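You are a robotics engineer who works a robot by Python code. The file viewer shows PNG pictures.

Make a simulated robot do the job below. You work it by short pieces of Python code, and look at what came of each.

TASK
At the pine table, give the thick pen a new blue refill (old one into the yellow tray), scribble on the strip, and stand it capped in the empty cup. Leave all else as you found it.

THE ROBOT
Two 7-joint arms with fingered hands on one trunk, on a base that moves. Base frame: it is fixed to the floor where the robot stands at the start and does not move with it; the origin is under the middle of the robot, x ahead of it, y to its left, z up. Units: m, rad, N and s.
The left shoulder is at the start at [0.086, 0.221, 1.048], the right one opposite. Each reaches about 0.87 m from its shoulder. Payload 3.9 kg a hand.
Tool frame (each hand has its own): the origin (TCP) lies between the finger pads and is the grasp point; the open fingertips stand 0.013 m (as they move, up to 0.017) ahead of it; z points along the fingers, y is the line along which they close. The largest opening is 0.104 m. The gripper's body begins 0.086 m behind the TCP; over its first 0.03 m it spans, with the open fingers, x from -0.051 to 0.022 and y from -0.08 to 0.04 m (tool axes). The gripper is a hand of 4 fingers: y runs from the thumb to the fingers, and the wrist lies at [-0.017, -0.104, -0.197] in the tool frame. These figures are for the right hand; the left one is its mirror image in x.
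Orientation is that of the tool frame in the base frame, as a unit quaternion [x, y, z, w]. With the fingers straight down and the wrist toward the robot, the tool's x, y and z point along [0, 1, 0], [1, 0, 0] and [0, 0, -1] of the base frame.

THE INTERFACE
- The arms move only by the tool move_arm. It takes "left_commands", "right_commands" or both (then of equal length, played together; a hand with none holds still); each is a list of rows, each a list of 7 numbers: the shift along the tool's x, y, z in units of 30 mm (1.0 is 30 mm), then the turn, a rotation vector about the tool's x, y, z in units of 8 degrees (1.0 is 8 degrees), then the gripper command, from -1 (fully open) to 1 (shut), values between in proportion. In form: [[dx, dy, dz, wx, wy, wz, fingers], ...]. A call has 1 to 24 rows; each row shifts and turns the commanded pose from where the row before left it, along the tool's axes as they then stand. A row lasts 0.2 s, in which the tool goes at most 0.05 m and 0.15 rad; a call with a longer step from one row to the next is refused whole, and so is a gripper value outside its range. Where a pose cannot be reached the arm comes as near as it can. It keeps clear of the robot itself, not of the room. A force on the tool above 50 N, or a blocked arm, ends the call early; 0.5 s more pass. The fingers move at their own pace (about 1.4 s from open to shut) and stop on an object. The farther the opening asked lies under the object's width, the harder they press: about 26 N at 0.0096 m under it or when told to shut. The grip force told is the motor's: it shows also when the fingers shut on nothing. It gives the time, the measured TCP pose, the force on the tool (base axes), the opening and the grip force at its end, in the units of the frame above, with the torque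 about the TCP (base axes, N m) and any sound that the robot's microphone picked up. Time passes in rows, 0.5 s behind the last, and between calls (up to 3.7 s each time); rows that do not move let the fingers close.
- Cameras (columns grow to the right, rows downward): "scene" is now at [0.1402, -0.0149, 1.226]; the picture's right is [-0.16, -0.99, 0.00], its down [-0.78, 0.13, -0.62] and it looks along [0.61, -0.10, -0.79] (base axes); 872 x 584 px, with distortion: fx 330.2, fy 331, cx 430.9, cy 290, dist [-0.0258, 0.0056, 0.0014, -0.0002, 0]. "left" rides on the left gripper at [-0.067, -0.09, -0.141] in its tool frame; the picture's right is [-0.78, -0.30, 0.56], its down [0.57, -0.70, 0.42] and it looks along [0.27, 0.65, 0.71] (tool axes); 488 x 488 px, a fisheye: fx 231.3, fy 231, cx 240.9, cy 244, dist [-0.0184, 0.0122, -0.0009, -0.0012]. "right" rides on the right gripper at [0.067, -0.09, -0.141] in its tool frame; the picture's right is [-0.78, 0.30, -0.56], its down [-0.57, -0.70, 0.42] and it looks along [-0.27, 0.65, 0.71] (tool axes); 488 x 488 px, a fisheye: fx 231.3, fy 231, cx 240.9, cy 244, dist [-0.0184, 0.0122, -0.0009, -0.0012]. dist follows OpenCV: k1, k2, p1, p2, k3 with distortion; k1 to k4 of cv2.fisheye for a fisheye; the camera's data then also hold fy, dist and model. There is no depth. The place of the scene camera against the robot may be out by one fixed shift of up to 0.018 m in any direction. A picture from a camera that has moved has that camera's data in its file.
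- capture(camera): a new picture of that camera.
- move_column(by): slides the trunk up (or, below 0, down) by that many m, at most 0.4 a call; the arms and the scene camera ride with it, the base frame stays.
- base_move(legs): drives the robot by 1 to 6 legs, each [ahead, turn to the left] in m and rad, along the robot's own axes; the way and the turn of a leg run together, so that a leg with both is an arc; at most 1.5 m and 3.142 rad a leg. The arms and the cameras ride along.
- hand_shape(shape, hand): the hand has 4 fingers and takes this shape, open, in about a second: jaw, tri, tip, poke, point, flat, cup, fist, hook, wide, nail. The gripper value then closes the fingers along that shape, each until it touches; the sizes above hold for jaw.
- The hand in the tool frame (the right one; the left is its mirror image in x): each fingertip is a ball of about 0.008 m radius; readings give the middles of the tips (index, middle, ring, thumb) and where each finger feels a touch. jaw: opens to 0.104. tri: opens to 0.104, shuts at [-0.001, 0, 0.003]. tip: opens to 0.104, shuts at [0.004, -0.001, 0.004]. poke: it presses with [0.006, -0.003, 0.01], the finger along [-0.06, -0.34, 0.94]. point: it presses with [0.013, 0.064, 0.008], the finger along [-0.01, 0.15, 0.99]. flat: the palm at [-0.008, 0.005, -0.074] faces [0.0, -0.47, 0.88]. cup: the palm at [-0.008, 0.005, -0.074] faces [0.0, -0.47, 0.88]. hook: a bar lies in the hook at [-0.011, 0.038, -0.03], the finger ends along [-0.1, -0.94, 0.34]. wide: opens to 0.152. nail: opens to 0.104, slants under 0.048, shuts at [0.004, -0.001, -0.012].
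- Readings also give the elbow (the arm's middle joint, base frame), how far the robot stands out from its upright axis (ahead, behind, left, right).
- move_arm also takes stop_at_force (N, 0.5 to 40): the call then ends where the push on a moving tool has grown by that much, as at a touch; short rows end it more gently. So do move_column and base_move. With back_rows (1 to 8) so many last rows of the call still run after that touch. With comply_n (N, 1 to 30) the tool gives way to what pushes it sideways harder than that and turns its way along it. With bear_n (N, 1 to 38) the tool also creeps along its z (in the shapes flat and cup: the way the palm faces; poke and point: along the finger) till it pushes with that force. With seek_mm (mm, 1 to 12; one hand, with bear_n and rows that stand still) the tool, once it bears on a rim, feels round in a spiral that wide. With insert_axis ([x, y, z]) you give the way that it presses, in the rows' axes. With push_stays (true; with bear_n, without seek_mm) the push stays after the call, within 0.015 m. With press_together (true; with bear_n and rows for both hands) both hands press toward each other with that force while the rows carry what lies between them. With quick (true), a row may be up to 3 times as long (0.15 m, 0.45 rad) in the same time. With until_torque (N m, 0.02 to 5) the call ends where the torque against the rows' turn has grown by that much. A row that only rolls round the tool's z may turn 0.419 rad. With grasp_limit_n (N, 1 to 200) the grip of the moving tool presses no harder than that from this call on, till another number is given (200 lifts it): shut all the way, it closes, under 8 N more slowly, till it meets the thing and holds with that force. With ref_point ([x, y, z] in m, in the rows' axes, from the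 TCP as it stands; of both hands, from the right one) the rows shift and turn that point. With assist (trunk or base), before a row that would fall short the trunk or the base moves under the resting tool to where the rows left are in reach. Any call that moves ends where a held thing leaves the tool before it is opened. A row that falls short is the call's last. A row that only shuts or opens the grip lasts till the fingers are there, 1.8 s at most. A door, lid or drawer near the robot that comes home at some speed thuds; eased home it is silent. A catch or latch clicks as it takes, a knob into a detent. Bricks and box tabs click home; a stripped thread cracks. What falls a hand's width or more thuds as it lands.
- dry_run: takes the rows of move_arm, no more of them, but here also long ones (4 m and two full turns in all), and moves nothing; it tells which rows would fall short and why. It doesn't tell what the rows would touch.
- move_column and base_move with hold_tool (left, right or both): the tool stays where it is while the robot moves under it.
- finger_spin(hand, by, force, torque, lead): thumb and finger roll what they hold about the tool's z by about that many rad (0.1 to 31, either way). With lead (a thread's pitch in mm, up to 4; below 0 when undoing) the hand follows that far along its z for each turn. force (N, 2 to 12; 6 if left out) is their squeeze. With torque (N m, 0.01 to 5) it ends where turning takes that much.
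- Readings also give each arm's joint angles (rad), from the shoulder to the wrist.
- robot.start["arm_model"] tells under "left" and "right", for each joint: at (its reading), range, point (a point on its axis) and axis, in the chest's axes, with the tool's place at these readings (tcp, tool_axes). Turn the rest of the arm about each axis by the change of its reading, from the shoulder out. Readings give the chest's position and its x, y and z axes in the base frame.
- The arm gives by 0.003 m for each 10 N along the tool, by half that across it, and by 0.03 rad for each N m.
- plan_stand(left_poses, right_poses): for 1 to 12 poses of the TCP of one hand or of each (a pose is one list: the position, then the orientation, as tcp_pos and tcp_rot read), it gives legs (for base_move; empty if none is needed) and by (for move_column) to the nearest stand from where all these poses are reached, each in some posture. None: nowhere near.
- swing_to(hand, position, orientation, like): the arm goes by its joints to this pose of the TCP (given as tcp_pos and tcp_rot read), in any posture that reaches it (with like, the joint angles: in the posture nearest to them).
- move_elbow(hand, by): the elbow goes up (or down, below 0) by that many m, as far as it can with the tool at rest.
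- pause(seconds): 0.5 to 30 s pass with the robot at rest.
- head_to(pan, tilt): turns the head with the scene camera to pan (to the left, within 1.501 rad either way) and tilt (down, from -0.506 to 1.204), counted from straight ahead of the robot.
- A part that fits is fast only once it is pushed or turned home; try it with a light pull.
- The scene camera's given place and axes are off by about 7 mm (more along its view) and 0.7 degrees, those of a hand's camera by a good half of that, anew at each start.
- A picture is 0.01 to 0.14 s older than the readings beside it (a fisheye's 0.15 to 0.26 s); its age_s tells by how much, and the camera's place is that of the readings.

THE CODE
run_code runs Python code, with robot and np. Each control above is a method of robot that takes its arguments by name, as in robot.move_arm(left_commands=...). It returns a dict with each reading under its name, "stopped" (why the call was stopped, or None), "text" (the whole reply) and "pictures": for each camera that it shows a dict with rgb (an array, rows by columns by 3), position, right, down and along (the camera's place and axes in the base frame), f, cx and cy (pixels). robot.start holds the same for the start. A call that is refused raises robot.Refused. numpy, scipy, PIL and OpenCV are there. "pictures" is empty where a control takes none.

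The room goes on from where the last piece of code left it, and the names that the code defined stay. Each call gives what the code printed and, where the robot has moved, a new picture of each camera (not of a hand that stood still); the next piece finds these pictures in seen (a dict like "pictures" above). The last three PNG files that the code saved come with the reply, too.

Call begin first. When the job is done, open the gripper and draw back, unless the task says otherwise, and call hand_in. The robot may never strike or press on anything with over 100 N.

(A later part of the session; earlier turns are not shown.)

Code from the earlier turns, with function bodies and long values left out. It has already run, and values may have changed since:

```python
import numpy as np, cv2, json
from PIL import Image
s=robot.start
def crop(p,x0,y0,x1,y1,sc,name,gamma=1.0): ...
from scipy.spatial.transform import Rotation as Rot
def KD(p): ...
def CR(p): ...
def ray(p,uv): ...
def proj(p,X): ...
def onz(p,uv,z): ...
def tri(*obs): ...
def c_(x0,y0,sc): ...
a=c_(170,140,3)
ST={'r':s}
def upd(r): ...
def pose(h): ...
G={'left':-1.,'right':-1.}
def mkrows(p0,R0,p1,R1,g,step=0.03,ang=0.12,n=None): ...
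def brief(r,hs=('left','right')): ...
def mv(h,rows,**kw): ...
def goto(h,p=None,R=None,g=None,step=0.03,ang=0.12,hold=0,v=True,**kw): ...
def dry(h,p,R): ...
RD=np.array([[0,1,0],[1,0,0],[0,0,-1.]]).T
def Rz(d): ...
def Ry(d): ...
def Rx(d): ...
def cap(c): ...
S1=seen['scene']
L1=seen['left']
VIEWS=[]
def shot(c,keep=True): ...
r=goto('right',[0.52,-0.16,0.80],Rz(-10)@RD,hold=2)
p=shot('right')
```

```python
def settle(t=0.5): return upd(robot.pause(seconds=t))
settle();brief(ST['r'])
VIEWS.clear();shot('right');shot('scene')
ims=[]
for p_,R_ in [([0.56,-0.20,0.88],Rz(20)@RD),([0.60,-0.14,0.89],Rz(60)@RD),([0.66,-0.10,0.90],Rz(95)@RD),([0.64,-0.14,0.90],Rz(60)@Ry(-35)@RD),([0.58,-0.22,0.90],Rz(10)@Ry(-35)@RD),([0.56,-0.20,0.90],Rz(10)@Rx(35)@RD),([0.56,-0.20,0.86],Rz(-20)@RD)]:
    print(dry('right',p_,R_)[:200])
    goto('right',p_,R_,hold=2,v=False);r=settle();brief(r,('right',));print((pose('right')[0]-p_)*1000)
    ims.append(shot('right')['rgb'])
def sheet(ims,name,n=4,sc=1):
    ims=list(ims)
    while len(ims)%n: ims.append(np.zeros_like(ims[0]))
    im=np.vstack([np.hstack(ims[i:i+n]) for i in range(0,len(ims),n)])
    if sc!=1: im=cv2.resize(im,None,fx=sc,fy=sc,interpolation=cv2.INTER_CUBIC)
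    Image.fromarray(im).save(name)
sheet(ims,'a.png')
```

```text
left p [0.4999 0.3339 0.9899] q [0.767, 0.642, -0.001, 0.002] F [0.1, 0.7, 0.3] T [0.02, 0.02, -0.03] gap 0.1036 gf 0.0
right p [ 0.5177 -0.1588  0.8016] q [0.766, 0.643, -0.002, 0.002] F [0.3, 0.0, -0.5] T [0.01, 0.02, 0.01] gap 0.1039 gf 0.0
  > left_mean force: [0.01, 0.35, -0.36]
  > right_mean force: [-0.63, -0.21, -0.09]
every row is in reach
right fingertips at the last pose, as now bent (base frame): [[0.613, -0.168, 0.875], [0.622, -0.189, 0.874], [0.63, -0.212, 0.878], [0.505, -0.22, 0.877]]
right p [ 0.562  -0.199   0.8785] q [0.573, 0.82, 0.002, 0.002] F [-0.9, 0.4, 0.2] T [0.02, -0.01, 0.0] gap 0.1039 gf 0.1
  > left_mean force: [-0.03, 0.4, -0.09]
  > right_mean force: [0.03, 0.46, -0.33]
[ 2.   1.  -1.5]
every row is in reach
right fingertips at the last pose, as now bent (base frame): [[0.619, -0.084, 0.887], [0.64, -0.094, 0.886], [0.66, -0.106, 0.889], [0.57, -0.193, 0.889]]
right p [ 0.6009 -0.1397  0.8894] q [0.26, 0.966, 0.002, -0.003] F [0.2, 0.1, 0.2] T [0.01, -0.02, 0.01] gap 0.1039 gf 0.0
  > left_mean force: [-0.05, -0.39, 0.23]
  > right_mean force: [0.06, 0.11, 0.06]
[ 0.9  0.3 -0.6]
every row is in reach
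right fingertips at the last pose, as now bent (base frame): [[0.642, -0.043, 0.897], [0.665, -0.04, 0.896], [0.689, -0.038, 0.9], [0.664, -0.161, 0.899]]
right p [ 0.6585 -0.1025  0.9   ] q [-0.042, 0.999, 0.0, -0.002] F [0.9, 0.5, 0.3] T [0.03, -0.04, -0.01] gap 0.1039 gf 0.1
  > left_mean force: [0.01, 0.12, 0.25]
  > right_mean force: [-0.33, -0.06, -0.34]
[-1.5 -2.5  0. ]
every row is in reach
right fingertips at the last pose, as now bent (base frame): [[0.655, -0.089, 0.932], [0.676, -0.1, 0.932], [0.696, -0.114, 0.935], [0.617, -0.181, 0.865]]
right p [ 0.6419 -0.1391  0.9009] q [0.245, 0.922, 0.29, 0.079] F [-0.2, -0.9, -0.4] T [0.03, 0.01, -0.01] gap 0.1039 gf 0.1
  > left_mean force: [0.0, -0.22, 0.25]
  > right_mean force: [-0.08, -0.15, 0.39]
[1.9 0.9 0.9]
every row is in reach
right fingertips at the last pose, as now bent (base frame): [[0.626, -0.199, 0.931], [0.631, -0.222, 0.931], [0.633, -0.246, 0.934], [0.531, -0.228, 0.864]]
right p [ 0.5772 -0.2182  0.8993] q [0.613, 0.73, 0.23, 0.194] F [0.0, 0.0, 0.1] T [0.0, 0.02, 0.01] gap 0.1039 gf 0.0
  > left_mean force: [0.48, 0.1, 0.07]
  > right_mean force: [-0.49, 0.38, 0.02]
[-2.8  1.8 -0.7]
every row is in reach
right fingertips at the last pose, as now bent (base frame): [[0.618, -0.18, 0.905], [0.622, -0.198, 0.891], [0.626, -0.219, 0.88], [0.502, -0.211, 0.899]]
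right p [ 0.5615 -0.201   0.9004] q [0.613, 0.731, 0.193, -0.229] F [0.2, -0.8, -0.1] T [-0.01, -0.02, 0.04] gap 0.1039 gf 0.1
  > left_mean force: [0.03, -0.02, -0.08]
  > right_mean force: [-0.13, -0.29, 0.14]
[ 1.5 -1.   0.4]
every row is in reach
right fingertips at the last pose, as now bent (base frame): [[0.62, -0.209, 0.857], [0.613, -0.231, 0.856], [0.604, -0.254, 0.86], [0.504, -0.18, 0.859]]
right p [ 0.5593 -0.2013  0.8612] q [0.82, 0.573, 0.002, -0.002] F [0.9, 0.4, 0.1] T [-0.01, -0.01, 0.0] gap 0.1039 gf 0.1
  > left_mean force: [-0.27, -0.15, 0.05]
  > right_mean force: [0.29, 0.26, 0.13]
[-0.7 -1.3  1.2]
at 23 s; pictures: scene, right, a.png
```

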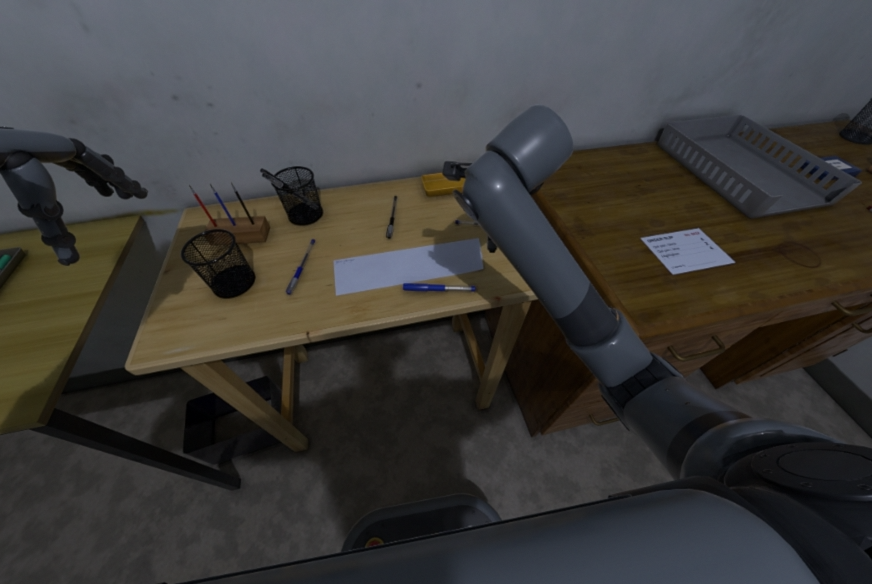

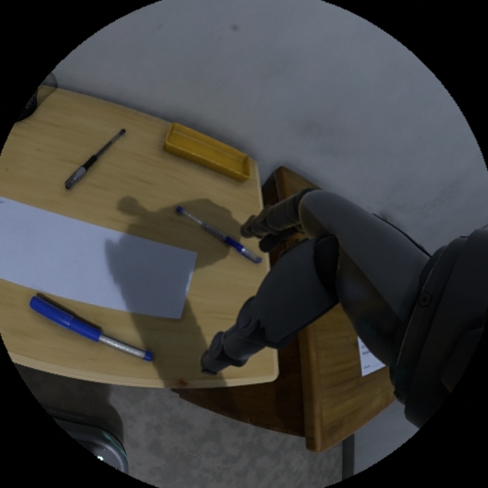

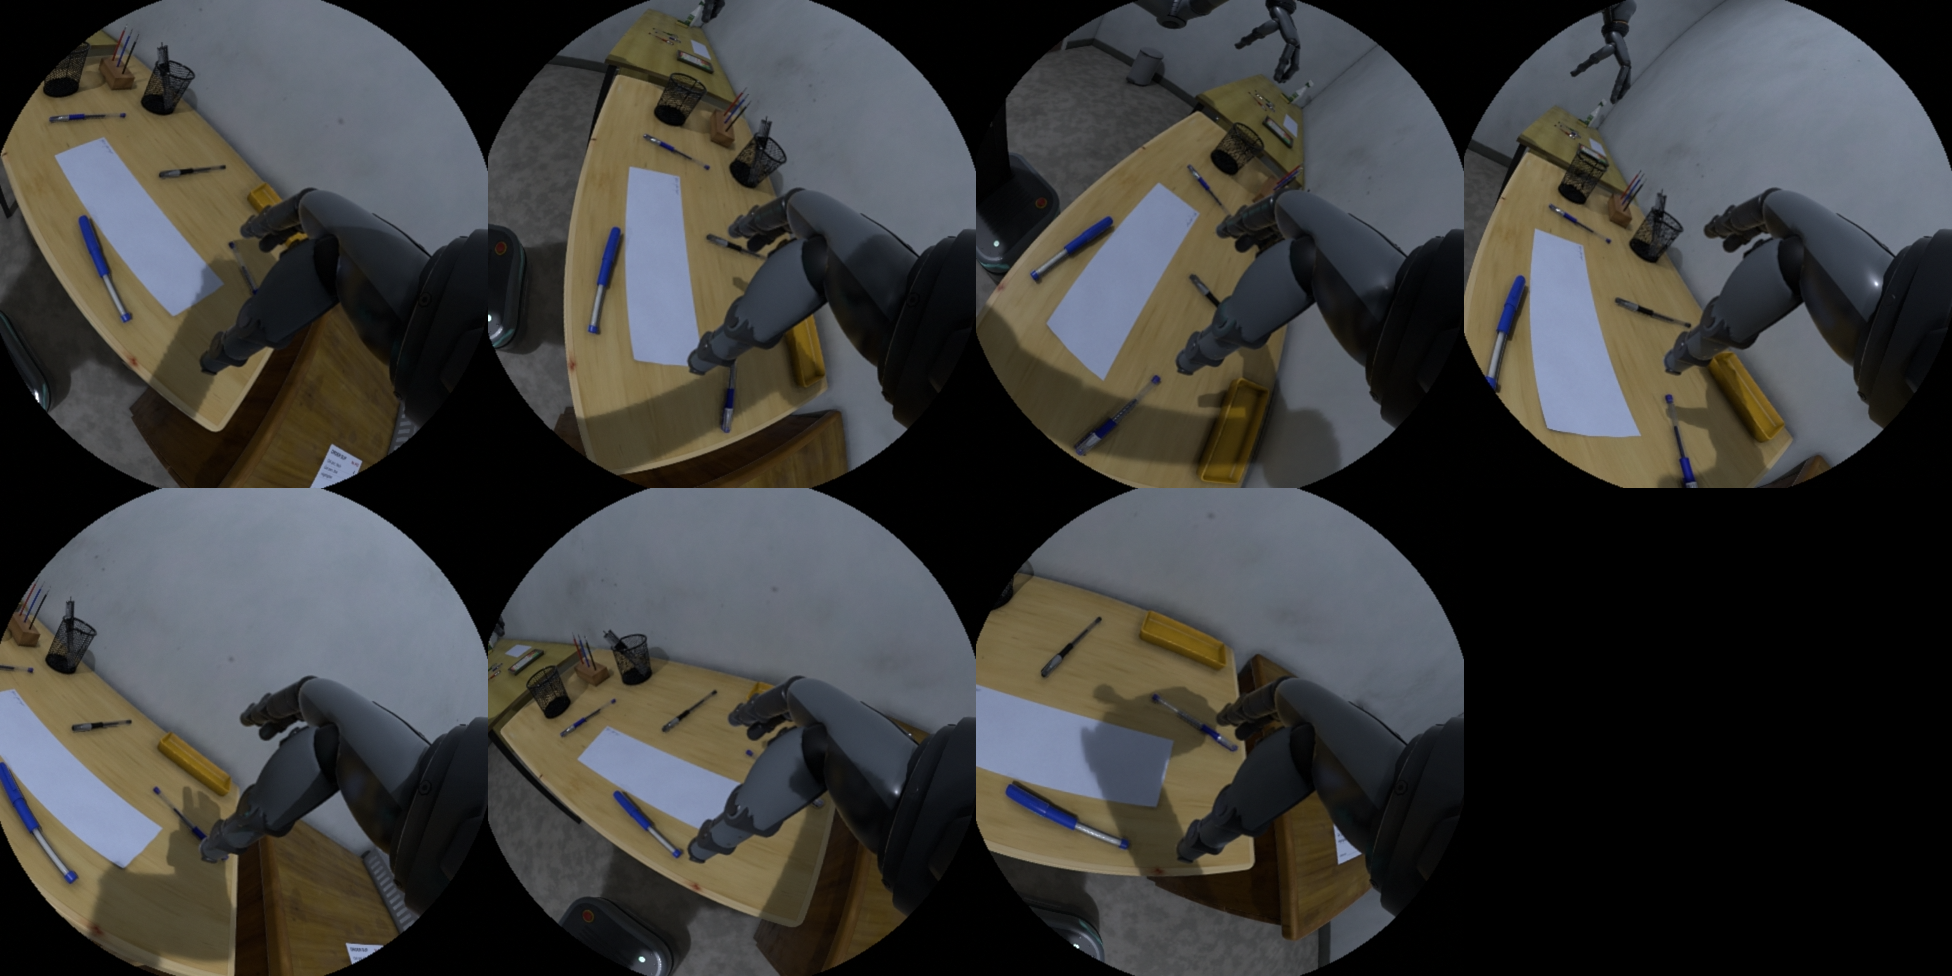

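```python
goto('right',[0.50,-0.32,0.90],RD,v=False);settle();shot('scene')
ims=[]
for p_,R_ in [([0.52,0.15,0.97],Rz(-30)@RD),([0.56,0.08,0.88],Rz(-20)@RD),([0.58,0.03,0.88],Rz(-60)@RD),([0.64,0.0,0.89],Rz(-95)@RD),([0.62,0.0,0.90],Rz(-60)@Ry(-35)@RD),([0.58,0.05,0.90],Rz(-10)@Ry(-35)@RD),([0.56,0.07,0.90],Rz(-10)@Rx(-35)@RD),([0.54,0.06,0.86],Rz(10)@RD)]:
    d=dry('left',p_,R_)
    if not d.startswith('every'): print(d);continue
    goto('left',p_,R_,hold=2,v=False);r=settle();print((pose('left')[0]-p_)*1000,r['left_joint angles'],r['stopped'])
    ims.append(shot('left')['rgb'])
sheet(ims,'a.png')
```

```text
[ 1.8 -0.1 -1.4] [0.756, 1.033, -0.304, 2.264, 1.22, -1.597, 0.557] None
[0.5 0.2 0.9] [0.805, 0.846, -0.672, 2.154, 0.81, -1.503, 0.796] None
[0.2 0.3 0.2] [0.934, 0.75, -0.656, 1.892, 1.239, -1.339, 0.044] None
[-0.7 -0.1 -0.4] [1.243, 0.478, -0.658, 1.196, 1.599, -1.527, -0.806] None
[ 0.4  1.  -0.2] [0.623, 0.646, -0.456, 1.922, 1.218, -0.817, -0.229] None
[-0.7 -0.5  0.3] [0.323, 0.302, -0.602, 2.194, -0.271, -1.211, 0.665] None
[0.4 0.2 0.5] [0.471, 0.236, -0.12, 2.115, 0.705, -1.648, 0.696] None
[-0.2  0.  -0.7] [0.642, 0.321, -0.634, 2.068, 0.136, -1.967, 1.009] None
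at 44 s; pictures: scene, right, left, a.png
```

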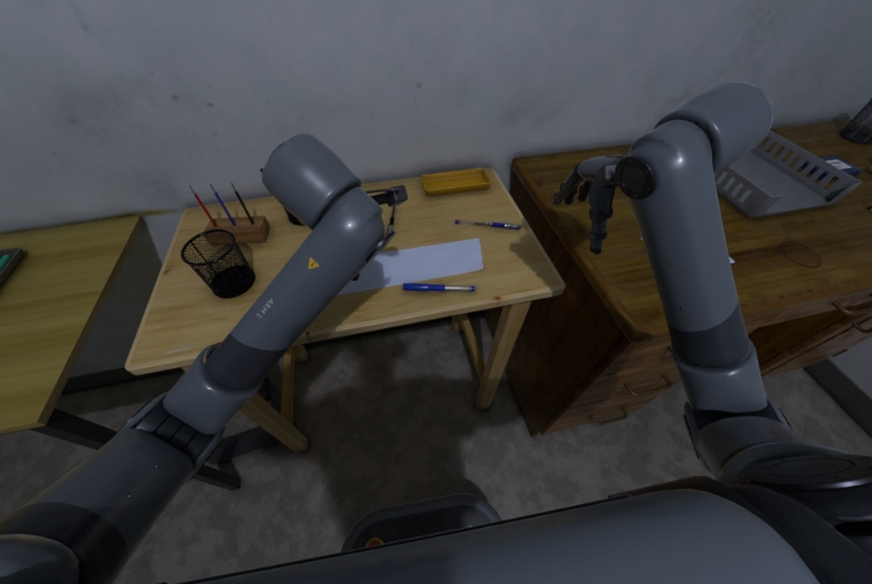

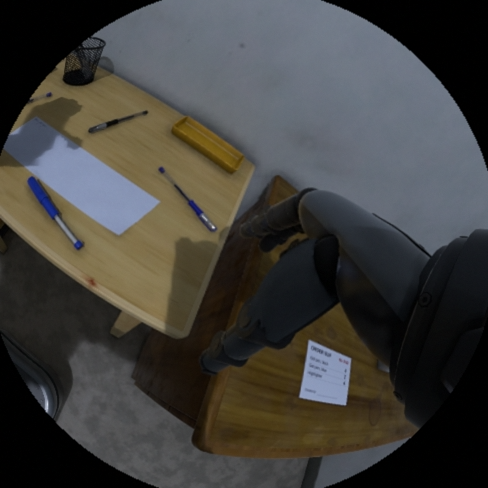

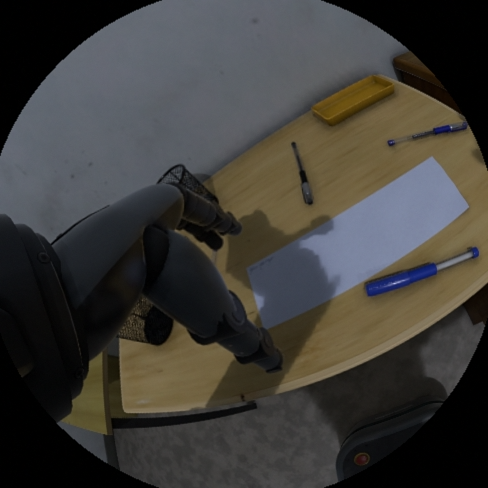

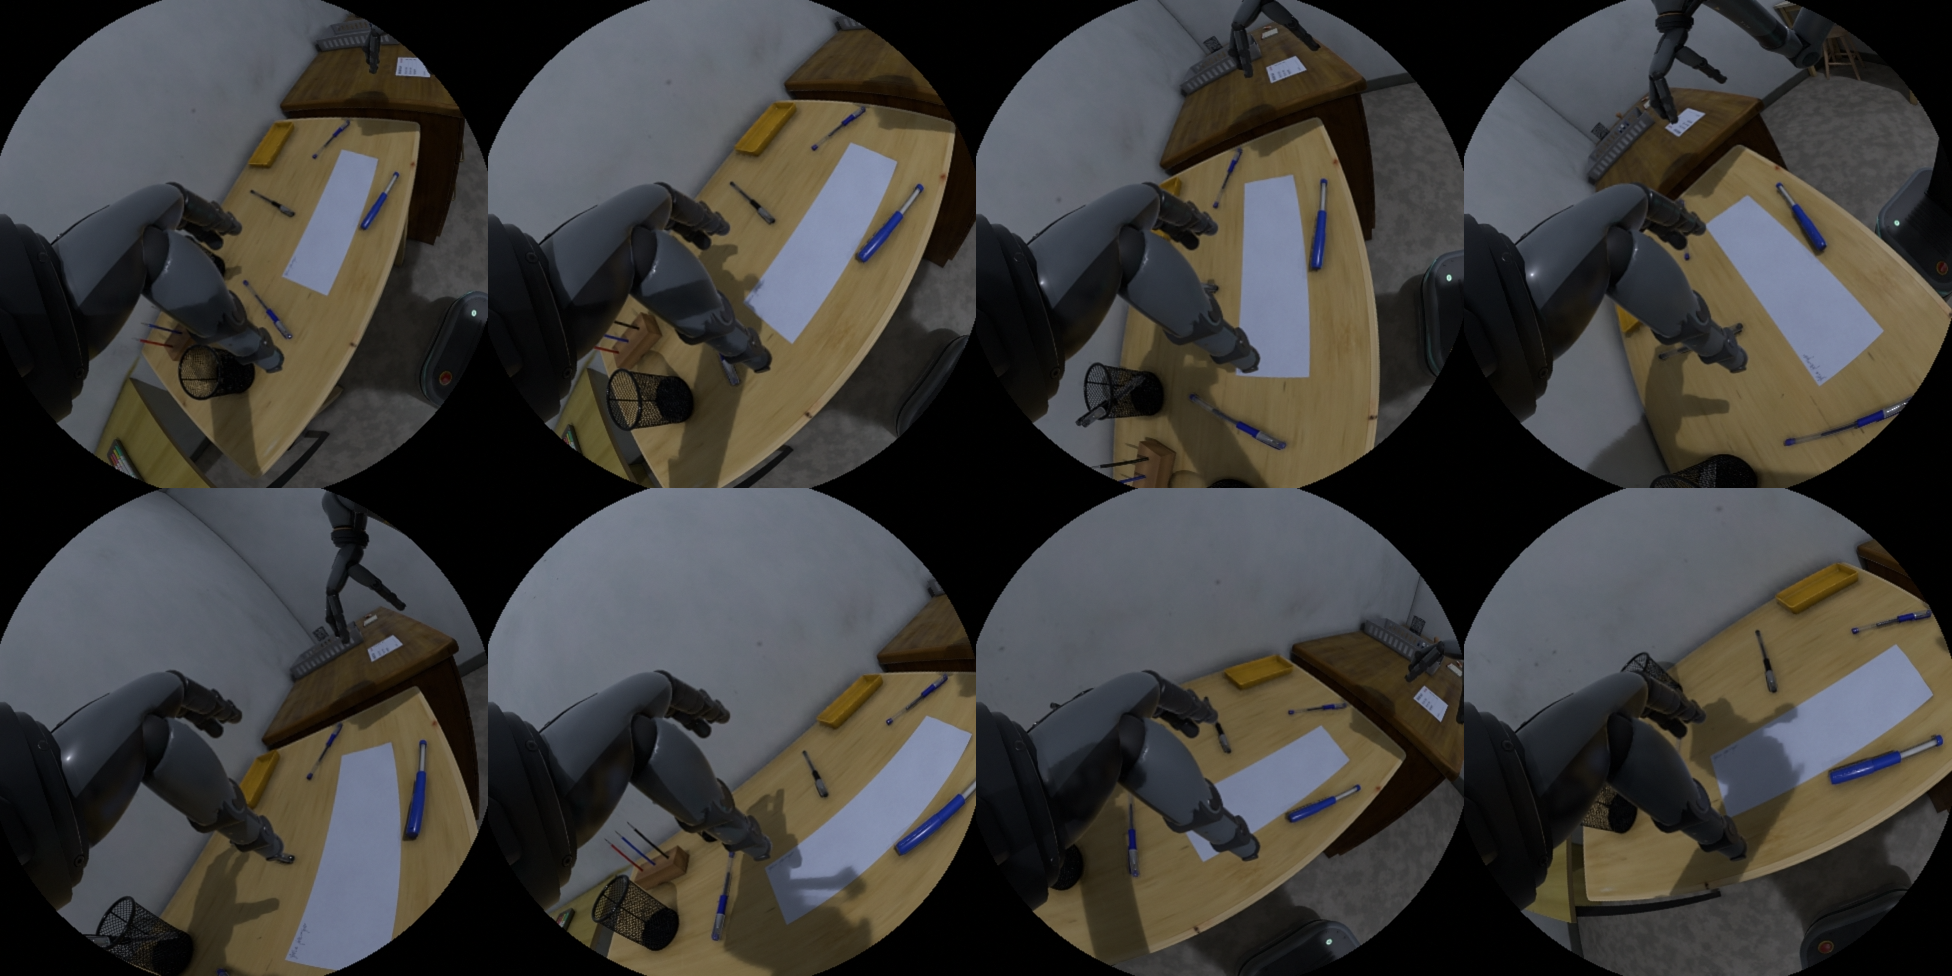

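```python
from scipy.optimize import least_squares
from scipy.ndimage import map_coordinates
CAL={'left':np.zeros(6),'right':np.zeros(6),'scene':np.zeros(6)}
def corr(p,c=None):
    c=CAL[p['cam']] if c is None else c
    R=CR(p);q=dict(p);q['position']=np.array(p['position'])+R@c[:3]
    R2=R@Rot.from_rotvec(c[3:]).as_matrix();q['right'],q['down'],q['along']=R2.T
    return q
def rays(p,uv):
    K,D=KD(p);uv=np.array(uv,float)
    if p['model']=='fisheye':
        x=(uv[:,0]-K[0,2])/K[0,0];y=(uv[:,1]-K[1,2])/K[1,1];td=np.hypot(x,y);t=td.copy()
        for _ in range(10): t=td/(1+D[0]*t**2+D[1]*t**4+D[2]*t**6+D[3]*t**8)
        d=np.stack([np.sin(t)*x/td,np.sin(t)*y/td,np.cos(t)],1)
    else:
        n=cv2.undistortPoints(uv[None],K,D)[0];d=np.c_[n,np.ones(len(n))];d/=np.linalg.norm(d,axis=1)[:,None]
    return d
C=np.array([[0.627,0.1073,0.748],[0.5335,0.0994,0.748],[0.5522,-0.1929,0.748],[0.6449,-0.2071,0.748]])
def edgepts(p,C,w=7):
    q=corr(p);im=p['rgb'].astype(float);f=(im[...,2]-im[...,0])/(im.sum(2)+10);b=im[...,2];out=[]
    for e in range(4):
        A,B=C[e],C[(e+1)%4];n=30 if e%2 else 14
        for t in np.linspace(0.08,0.92,n):
            X=A+(B-A)*t;u=proj(q,X);u2=proj(q,X+(B-A)*0.01);tg=(u2-u)/np.linalg.norm(u2-u);nm=np.array([-tg[1],tg[0]])
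            if np.dot(proj(q,X+(C.mean(0)-X)*0.05)-u,nm)<0: nm=-nm
            ss=np.arange(-w,w+.01,0.25);pp=u+ss[:,None]*nm
            H,W=b.shape
            if pp.min()<2 or pp[:,0].max()>W-3 or pp[:,1].max()>H-3: continue
            v=np.mean([map_coordinates(b,(pp+k*tg)[:,::-1].T,order=1) for k in(-1,0,1)],0);ff=map_coordinates(f,pp[:,::-1].T,order=1)
            if not(ff[:4].mean()<-0.08 and ff[-4:].mean()>0.04 and ff[-4:].mean()<0.14): continue
            lo,hi=v[:6].mean(),v[-6:].mean()
            if hi-lo<30: continue
            m=(lo+hi)/2;i=np.where((v[:-1]<m)&(v[1:]>=m))[0]
            if len(i)!=1: continue
            i=i[0];s0=ss[i]+0.25*(m-v[i])/(v[i+1]-v[i]);out.append((e,*(u+s0*nm)))
    return np.array(out)
def fit(C,w):
    E=[edgepts(p,C,w) for p in VIEWS];D=[rays(p,e[:,1:]) if len(e) else None for p,e in zip(VIEWS,E)]
    names=['left','right','scene']
    def res(x,sep=False):
        Cc=np.c_[x[18:26].reshape(4,2),np.full(4,x[26])];o=[]
        for k,(p,e,d) in enumerate(zip(VIEWS,E,D)):
            if d is None: continue
            i=names.index(p['cam']);q=corr(p,x[6*i:6*i+6]);q=corr(q,x[28+6*k:34+6*k]);dw=d@CR(q).T;ei=e[:,0].astype(int)
            n=np.cross(Cc[ei]-q['position'],Cc[(ei+1)%4]-q['position']);n/=np.linalg.norm(n,axis=1)[:,None]
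            o.append(((n*dw).sum(1)*p['f']+x[27])/0.4)
        if sep: return o
        pr=np.array([.004]*3+[.007]*3)
        return np.concatenate(o+[x[:6]/pr,x[6:12]/pr,x[12:18]/pr/2.5,x[28:]/np.tile([.0003]*3+[.001]*3,len(VIEWS))])
    x0=np.r_[CAL['left'],CAL['right'],CAL['scene'],C[:,:2].ravel(),C[0,2],0,np.zeros(6*len(VIEWS))]
    o=least_squares(res,x0,loss='soft_l1',x_scale=0.001);x=o.x
    for i,n in enumerate(names): CAL[n]=x[6*i:6*i+6]
    sd=np.sqrt(np.diag(np.linalg.inv(o.jac.T@o.jac)))
    print([len(e) for e in E]);print([round(float(np.std(r)*0.4),2) for r in res(x,True)])
    print('cal',x[:18].reshape(3,6)*1000,'sd',sd[:18].reshape(3,6)*1000,'bias',x[27],'z',x[26],sd[26]);print('perview rms',x[28:].reshape(-1,6).std(0)*1000)
    return np.c_[x[18:26].reshape(4,2),np.full(4,x[26])]
C=fit(C,9);C=fit(C,4);print(C,[np.linalg.norm(C[i]-C[(i+1)%4]) for i in range(4)])
```

```text
[72, 49, 82, 77, 84, 83, 60, 66, 49, 77, 80, 83, 75, 85, 77, 83, 62, 75]
[0.21, 0.02, 0.19, 0.19, 0.2, 0.29, 0.23, 0.12, 0.18, 0.02, 0.1, 0.53, 0.14, 0.15, 0.15, 0.22, 0.15, 0.79]
cal [[ -0.3571   4.9325   3.8695   6.5411   5.2454  -0.417 ]
 [  0.9003  -0.1385   1.6462  -1.9103  -2.7321  -3.7783]
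 [ -0.1167  10.7671 601.8381 816.8486  -2.4771   4.5504]] sd [[ 0.5108  0.5178  0.5572  1.5726  1.3686  1.283 ]
 [ 0.5103  0.5687  0.5096  1.533   1.3309  1.295 ]
 [ 9.9999 17.7103 13.8647  5.3311 17.7618 18.3799]] bias -0.05462529413853663 z 0.7453865904514302 0.0005804811261407788
perview rms [0.1161 0.4704 0.2602 0.8893 0.4415 0.3063]
[81, 1, 86, 82, 88, 88, 62, 70, 63, 0, 85, 87, 81, 88, 80, 85, 66, 88]
[0.13, 0.0, 0.15, 0.17, 0.18, 0.27, 0.2, 0.09, 0.3, 0.1, 0.17, 0.15, 0.14, 0.16, 0.14, 0.1, 0.16]
cal [[  -0.535     5.0362    4.0161    7.224     6.2214   -0.6022]
 [   0.6654    0.0319    1.602    -1.3142   -2.5174   -3.3092]
 [ -16.0851    1.5735    1.7898   -3.4708 -417.2962   -0.0391]] sd [[ 0.5021  0.5174  0.5546  1.6396  1.3282  1.2711]
 [ 0.5006  0.5483  0.5112  1.5144  1.3072  1.291 ]
 [26.0614 10.1851 10.2393 18.0138 39.1904 17.5001]] bias -0.21320948959995178 z 0.7455553850885006 0.0005764281016333313
perview rms [0.1268 0.448  0.2248 0.8853 0.3614 0.342 ]
[[ 0.6283  0.1092  0.7456]
 [ 0.534   0.1027  0.7456]
 [ 0.5535 -0.1932  0.7456]
 [ 0.6463 -0.2069  0.7456]] [np.float64(0.0945927093930483), np.float64(0.29649180616762233), np.float64(0.09377774894312668), np.float64(0.3165653338798162)]
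at 44 s; pictures: none, as the robot has not moved
```

```python
CAL['scene']=np.zeros(6)
Sv=[p for p in VIEWS if p['cam']=='scene'][-1]
obs=np.array([a(490,361),a(499,466),a(940,386),a(926,294)])
o=least_squares(lambda c:np.r_[(proj(corr(Sv,c),C)-obs).ravel()/0.5,c/np.array([.008]*3+[.012]*3)],np.zeros(6),x_scale=.001)
CAL['scene']=o.x;print(o.x*1000,o.fun)
C=fit(C,4);print(C)
# top-down rectified views
def ortho(p,x0,x1,y0,y1,z,res=0.0003):
    q=corr(p);xs=np.arange(x1,x0,-res);ys=np.arange(y1,y0,-res);X,Y=np.meshgrid(xs,ys,indexing='ij')
    uv=proj(q,np.c_[X.ravel(),Y.ravel(),np.full(X.size,z)]).reshape(*X.shape,2).astype(np.float32)
    return cv2.remap(p['rgb'],uv[...,0],uv[...,1],cv2.INTER_CUBIC)
ims=[ortho(VIEWS[i],0.485,0.55,-0.18,-0.01,0.753,0.00025) for i in (0,3,4,8,11,12,13,14)]
sheet(ims,'a.png',2)
```

```text
[ -0.0398   1.0293 -23.3823   8.2847   3.216    0.7257] [ 0.1773 -0.0068 -0.7541  0.1384  0.6681  0.7064 -0.04   -0.9097 -0.005   0.1287 -2.9228  0.6904  0.268   0.0605]
[81, 50, 86, 82, 88, 88, 62, 70, 63, 81, 85, 87, 82, 88, 80, 86, 66, 88]
[0.12, 0.03, 0.14, 0.17, 0.17, 0.26, 0.2, 0.09, 0.3, 0.03, 0.11, 0.18, 0.27, 0.14, 0.15, 0.14, 0.1, 0.16]
cal [[ -0.5968   4.8542   3.9293   6.4981   6.2701  -0.4621]
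 [  0.7277   0.0377   1.5211  -1.4062  -2.5842  -3.4555]
 [ -0.3511   8.1221 603.7955 822.4981  -2.4607   4.5579]] sd [[ 0.4995  0.5034  0.5464  1.5428  1.3253  1.2637]
 [ 0.498   0.5481  0.5029  1.5056  1.3134  1.2709]
 [10.0053 14.4208 11.2855  5.3343 17.7574 18.3824]] bias -0.09405217790427899 z 0.7454858146390759 0.0005661137689487099
perview rms [0.1249 0.4191 0.2213 0.892  0.3739 0.3448]
[[ 0.6285  0.1095  0.7455]
 [ 0.5337  0.1029  0.7455]
 [ 0.5534 -0.1934  0.7455]
 [ 0.6466 -0.2072  0.7455]]
at 44 s; pictures: a.png
```

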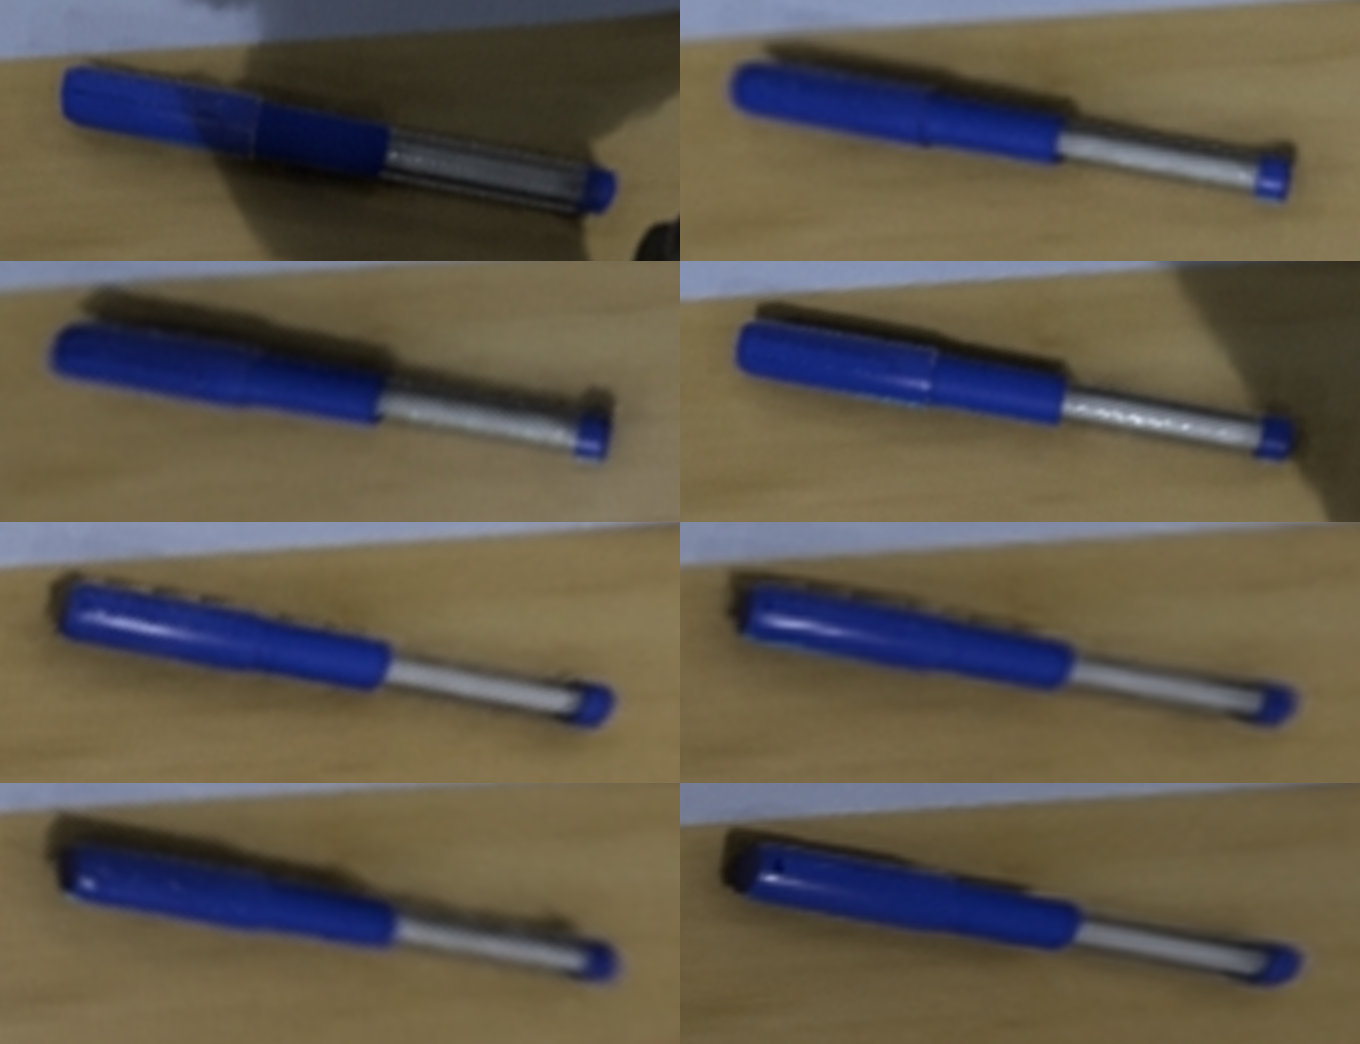

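```python
CAL['scene']=o.x.copy()
def RU(phi,tilt=0):  # tool x up, z horizontal at heading phi
    z=np.array([np.cos(np.radians(phi)),np.sin(np.radians(phi)),0]);x=np.array([0,0,1.]);return np.array([x,np.cross(z,x),z]).T
for phi in (40,60,75):
    print(phi,dry('right',[0.52,-0.05,0.86],RU(phi)))
for psi in (-40,-60,-90):
    print(psi,dry('left',[0.52,-0.05,0.95],Rz(psi)@RD))
```

```text
40 every row is in reach
right fingertips at the last pose, as now bent (base frame): [[0.56, -0.093, 0.873], [0.561, -0.093, 0.85], [0.558, -0.096, 0.826], [0.482, -0.003, 0.861]]
60 every row is in reach
right fingertips at the last pose, as now bent (base frame): [[0.572, -0.077, 0.873], [0.574, -0.076, 0.85], [0.572, -0.08, 0.826], [0.468, -0.019, 0.861]]
75 every row is in reach
right fingertips at the last pose, as now bent (base frame): [[0.578, -0.062, 0.872], [0.579, -0.061, 0.849], [0.578, -0.065, 0.825], [0.462, -0.033, 0.861]]
-40 every row is in reach
left fingertips at the last pose, as now bent (base frame): [[0.558, -0.098, 0.947], [0.573, -0.081, 0.946], [0.589, -0.062, 0.95], [0.474, -0.012, 0.949]]
-60 every row is in reach
left fingertips at the last pose, as now bent (base frame): [[0.539, -0.108, 0.947], [0.56, -0.097, 0.946], [0.581, -0.085, 0.95], [0.49, 0.001, 0.949]]
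-90 every row is in reach
left fingertips at the last pose, as now bent (base frame): [[0.508, -0.109, 0.947], [0.531, -0.11, 0.946], [0.555, -0.11, 0.95], [0.52, 0.01, 0.949]]
at 44 s; pictures: scene
```

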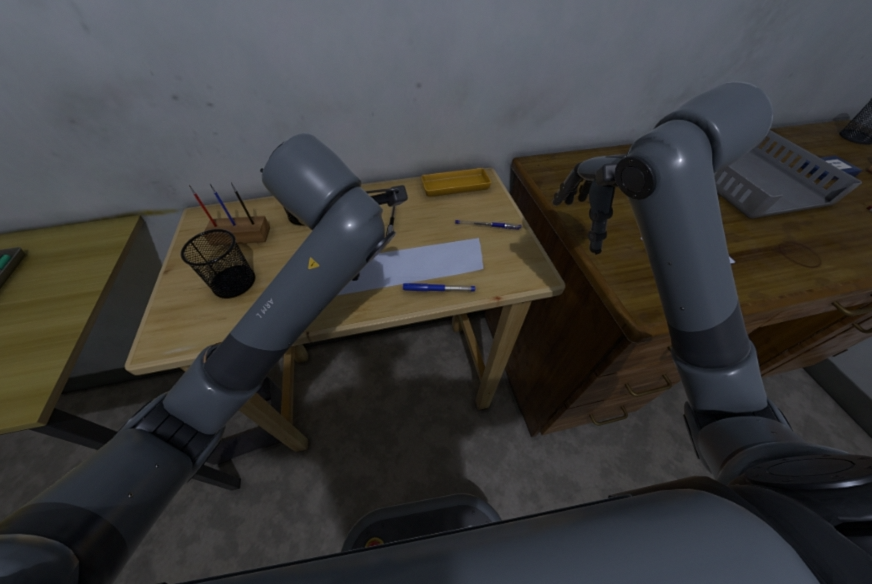

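```python
def gcmd(gap): return float(np.clip(1-2*gap/0.104,-1,1))
goto('left',[0.52,0.05,1.0],Rz(-60)@RD,v=False)
r=upd(robot.hand_shape(shape='tip',hand='left'))
goto('right',[0.53,-0.15,0.90],RU(60),g=gcmd(0.012),v=False)
goto('right',[0.53,-0.03,0.87],RU(60),hold=2)
goto('left',[0.53,-0.03,0.96],Rz(-60)@RD,g=gcmd(0.012),hold=3)
r=settle();print(r['text'])
pl,pr_,ps=shot('left',0),shot('right',0),shot('scene',0)
crop(pl,120,150,400,430,4,'a.png',0.6);crop(pr_,80,80,380,380,4,'b.png',0.6);crop(ps,300,100,560,300,4,'c.png',0.6)
```

```text
right p [ 0.5311 -0.0302  0.8694] q [0.611, 0.353, 0.613, -0.354] F [-0.1, 1.1, 0.0] T [-0.01, 0.03, 0.02] gap 0.0107 gf 0.0
  > left_mean force: [-0.04, -0.27, 0.3]
  > right_mean force: [0.06, 0.3, -0.02]
  > right joints allow a turn about the tool's z of: [0.175, -5.76]
   err mm [ 1.1 -0.2 -0.6] deg 0.18
left p [ 0.5301 -0.0298  0.9599] q [0.966, 0.257, 0.0, 0.002] F [1.0, 0.6, -0.2] T [0.04, 0.01, -0.01] gap 0.0172 gf 1.6
  > left_mean force: [0.12, -0.19, 0.29]
  > right_mean force: [-0.29, -0.16, -0.09]
  > left joints allow a turn about the tool's z of: [2.269, -2.967]
   err mm [ 0.1  0.2 -0.1] deg 0.31
time: 55.1
left_tcp_pos: [0.5301, -0.0299, 0.9597]
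left_tcp_rot: [0.966, 0.257, 0.0, 0.002]
left_contact_force: [-0.3, -0.3, 0.4]
left_mean force: [0.22, 0.37, 0.4]
left_torque: [0.02, -0.03, -0.01]
left_finger_gap: 0.0114
left_grip_force: 0.1
left_shape: tip
left_fingertips: [[-0.0064, 0.0078, 0.0027], [0.0107, -0.0039, -0.0472], [0.0297, -0.0067, -0.0559], [-0.0001, -0.0133, 0.0022]]
left_joint angles: [1.011, 0.524, -0.531, 1.976, 1.141, -1.614, 0.222]
left_elbow: [0.3418, 0.3074, 0.9409]
right_tcp_pos: [0.5312, -0.0304, 0.8694]
right_tcp_rot: [0.611, 0.353, 0.613, -0.354]
right_contact_force: [0.6, 0.2, 0.0]
right_mean force: [-0.06, -0.17, 0.01]
right_torque: [0.03, 0.04, 0.02]
right_finger_gap: 0.0107
right_grip_force: 0.1
right_shape: jaw
right_fingertips: [[0.008, 0.0134, 0.0041], [-0.0106, 0.0135, 0.0038], [-0.0309, 0.0134, 0.0014], [0.0001, -0.0156, 0.0032]]
right_joint angles: [-0.293, -0.021, -0.492, 2.217, 0.042, -0.401, 1.398]
right_elbow: [0.0125, -0.2021, 0.7551]
trunk travel left (down, up): [-0.494, 0.446]
robot x, y, heading: [-0.002, -0.0023, -0.002]
stands out: [0.588, 0.235, 0.379, 0.284]
chest position: [-0.0009, -0.0006, 1.0413]
chest axes: [[1.0, 0.0001, -0.0001], [-0.0001, 1.0, 0.0], [0.0001, 0.0, 1.0]]
head pan, tilt: [-0.164, 0.906]
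at 55 s; pictures: scene, right, left, a.png, b.png, c.png
```

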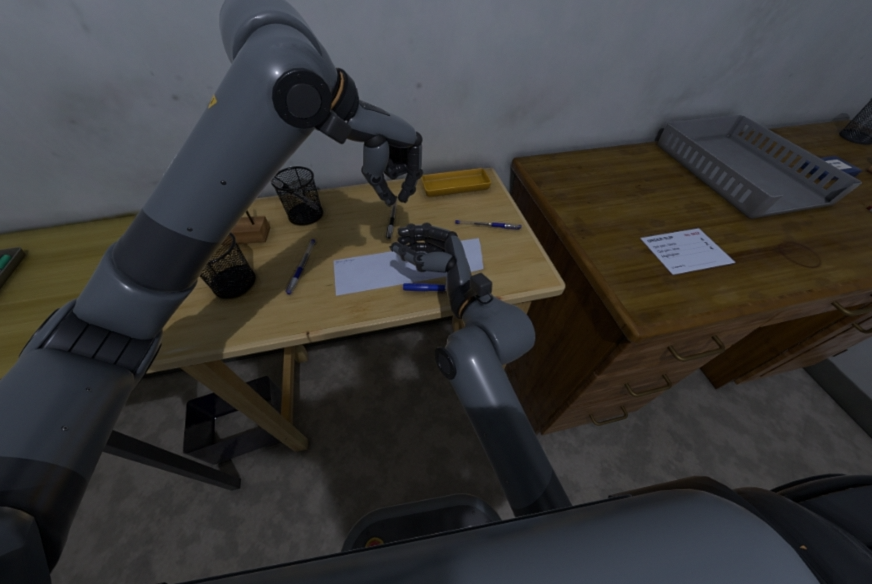

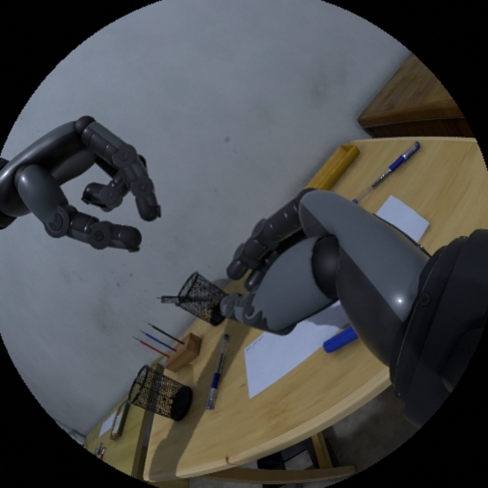

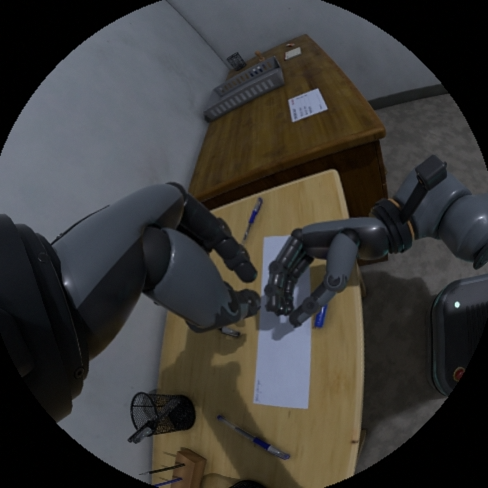

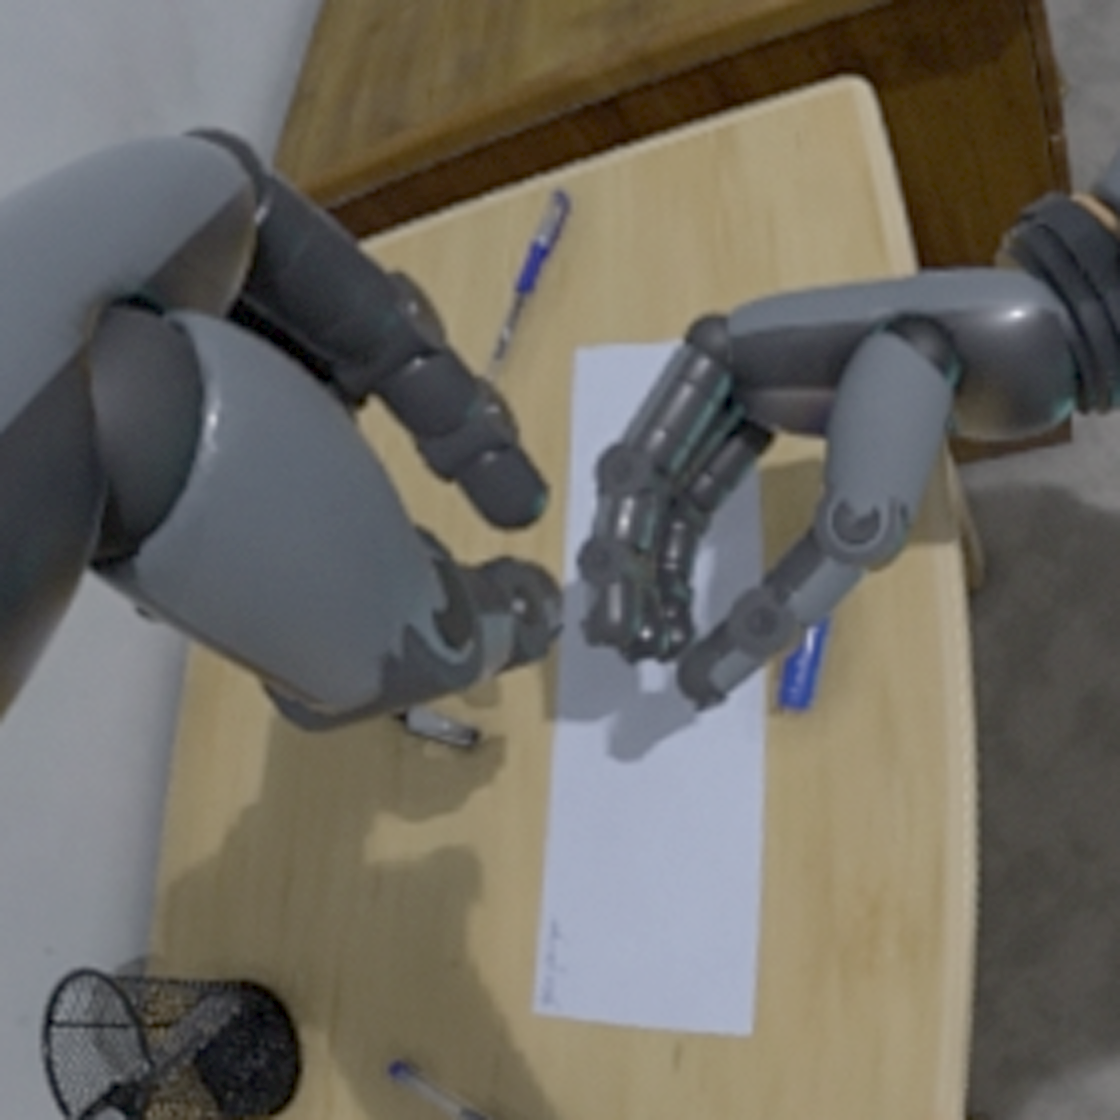

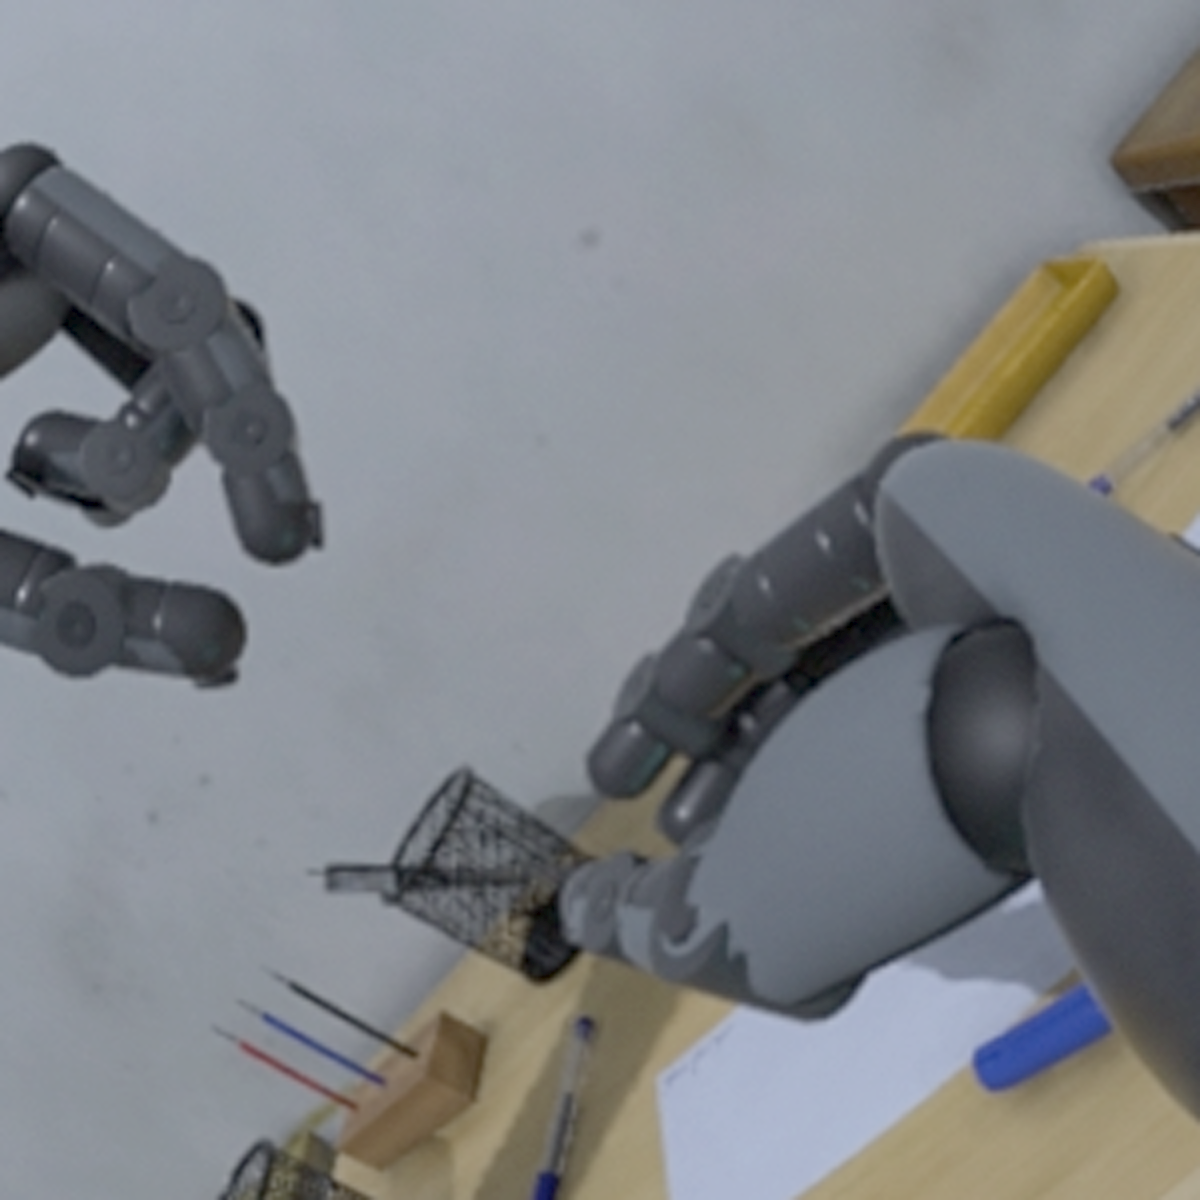

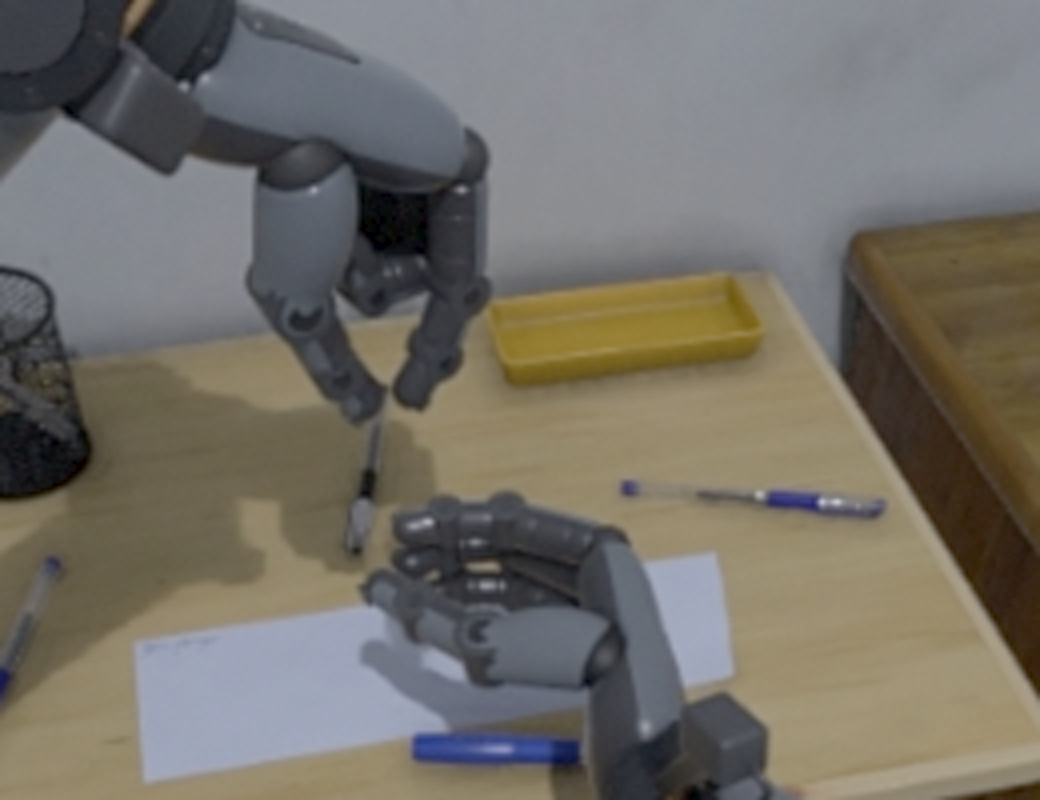

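```python
goto('left',[0.53,0.10,0.96],Rz(-50)@RD,v=False)
goto('left',[0.53,0.10,0.90],Rz(-50)@RD,v=False)
RP=Rz(-9.1)@RD
goto('right',[0.52,-0.12,0.87],RP,g=gcmd(0.03),v=False)
goto('right',[0.512,-0.1215,0.785],RP,hold=2,step=0.02)
r=goto('right',[0.512,-0.1215,0.775],RP,hold=2);r=settle();print(r['right_fingertips'])
pl,pr_=shot('left',0),shot('right',0)
def tips(h):
    p,R=pose(h);return p+np.array(ST['r'][h+'_fingertips'])@R.T
def show(p,X,half,name,sc=None,marks=(),gamma=0.7,ret=False):
    q=corr(p);u=proj(q,X);sc=sc or int(500/half)
    x0,y0=int(round(u[0]))-half,int(round(u[1]))-half
    im=cv2.copyMakeBorder(p['rgb'],300,300,300,300,cv2.BORDER_CONSTANT)[y0+300:y0+300+2*half,x0+300:x0+300+2*half]
    im=cv2.resize(im,None,fx=sc,fy=sc,interpolation=cv2.INTER_CUBIC);im=(255*(im/255.)**gamma).astype(np.uint8)
    for m in marks:
        v=(proj(q,m)-[x0,y0]+.5)*sc-.5;cv2.circle(im,(int(round(v[0])),int(round(v[1]))),3,(255,0,0),-1)
    f=c_(x0,y0,sc)
    if name: Image.fromarray(im).save(name)
    return (im,f) if ret else f
PEN=lambda s_:np.array([0.5265-0.158*s_,-0.0255-0.987*s_,0.7533-0.016*s_])
show(pr_,PEN(.08),110,'a.png',marks=list(tips('right'))+[PEN(0),PEN(.097),PEN(.137)])
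show(pl,PEN(.08),70,'b.png',marks=list(tips('right'))+[PEN(0),PEN(.097),PEN(.137)])
```

```text
right p [ 0.5122 -0.12    0.7852] q [0.763, 0.647, -0.001, -0.001] F [0.2, 0.5, 0.6] T [-0.01, -0.04, -0.02] gap 0.0292 gf 0.0
  > left_mean force: [0.05, 0.22, 0.25]
  > right_mean force: [-0.36, 0.06, 0.01]
  > right joints allow a turn about the tool's z of: [0.349, -4.363]
   err mm [0.2 1.5 0.2] deg 0.35
right p [ 0.5122 -0.1211  0.7753] q [0.76, 0.65, 0.003, 0.002] F [-0.5, 0.3, -0.8] T [0.0, -0.02, 0.0] gap 0.0292 gf 0.1
  > left_mean force: [0.28, -0.08, -0.11]
  > right_mean force: [0.03, 0.05, 0.04]
  > right joints allow a turn about the tool's z of: [0.524, -4.363]
   err mm [0.2 0.4 0.3] deg 0.45
[[0.0089, 0.023, 0.0042], [-0.0113, 0.0231, 0.0043], [-0.0311, 0.0223, 0.0003], [-0.0002, -0.0238, 0.0028]]
at 64 s; pictures: scene, right, left, a.png, b.png
```

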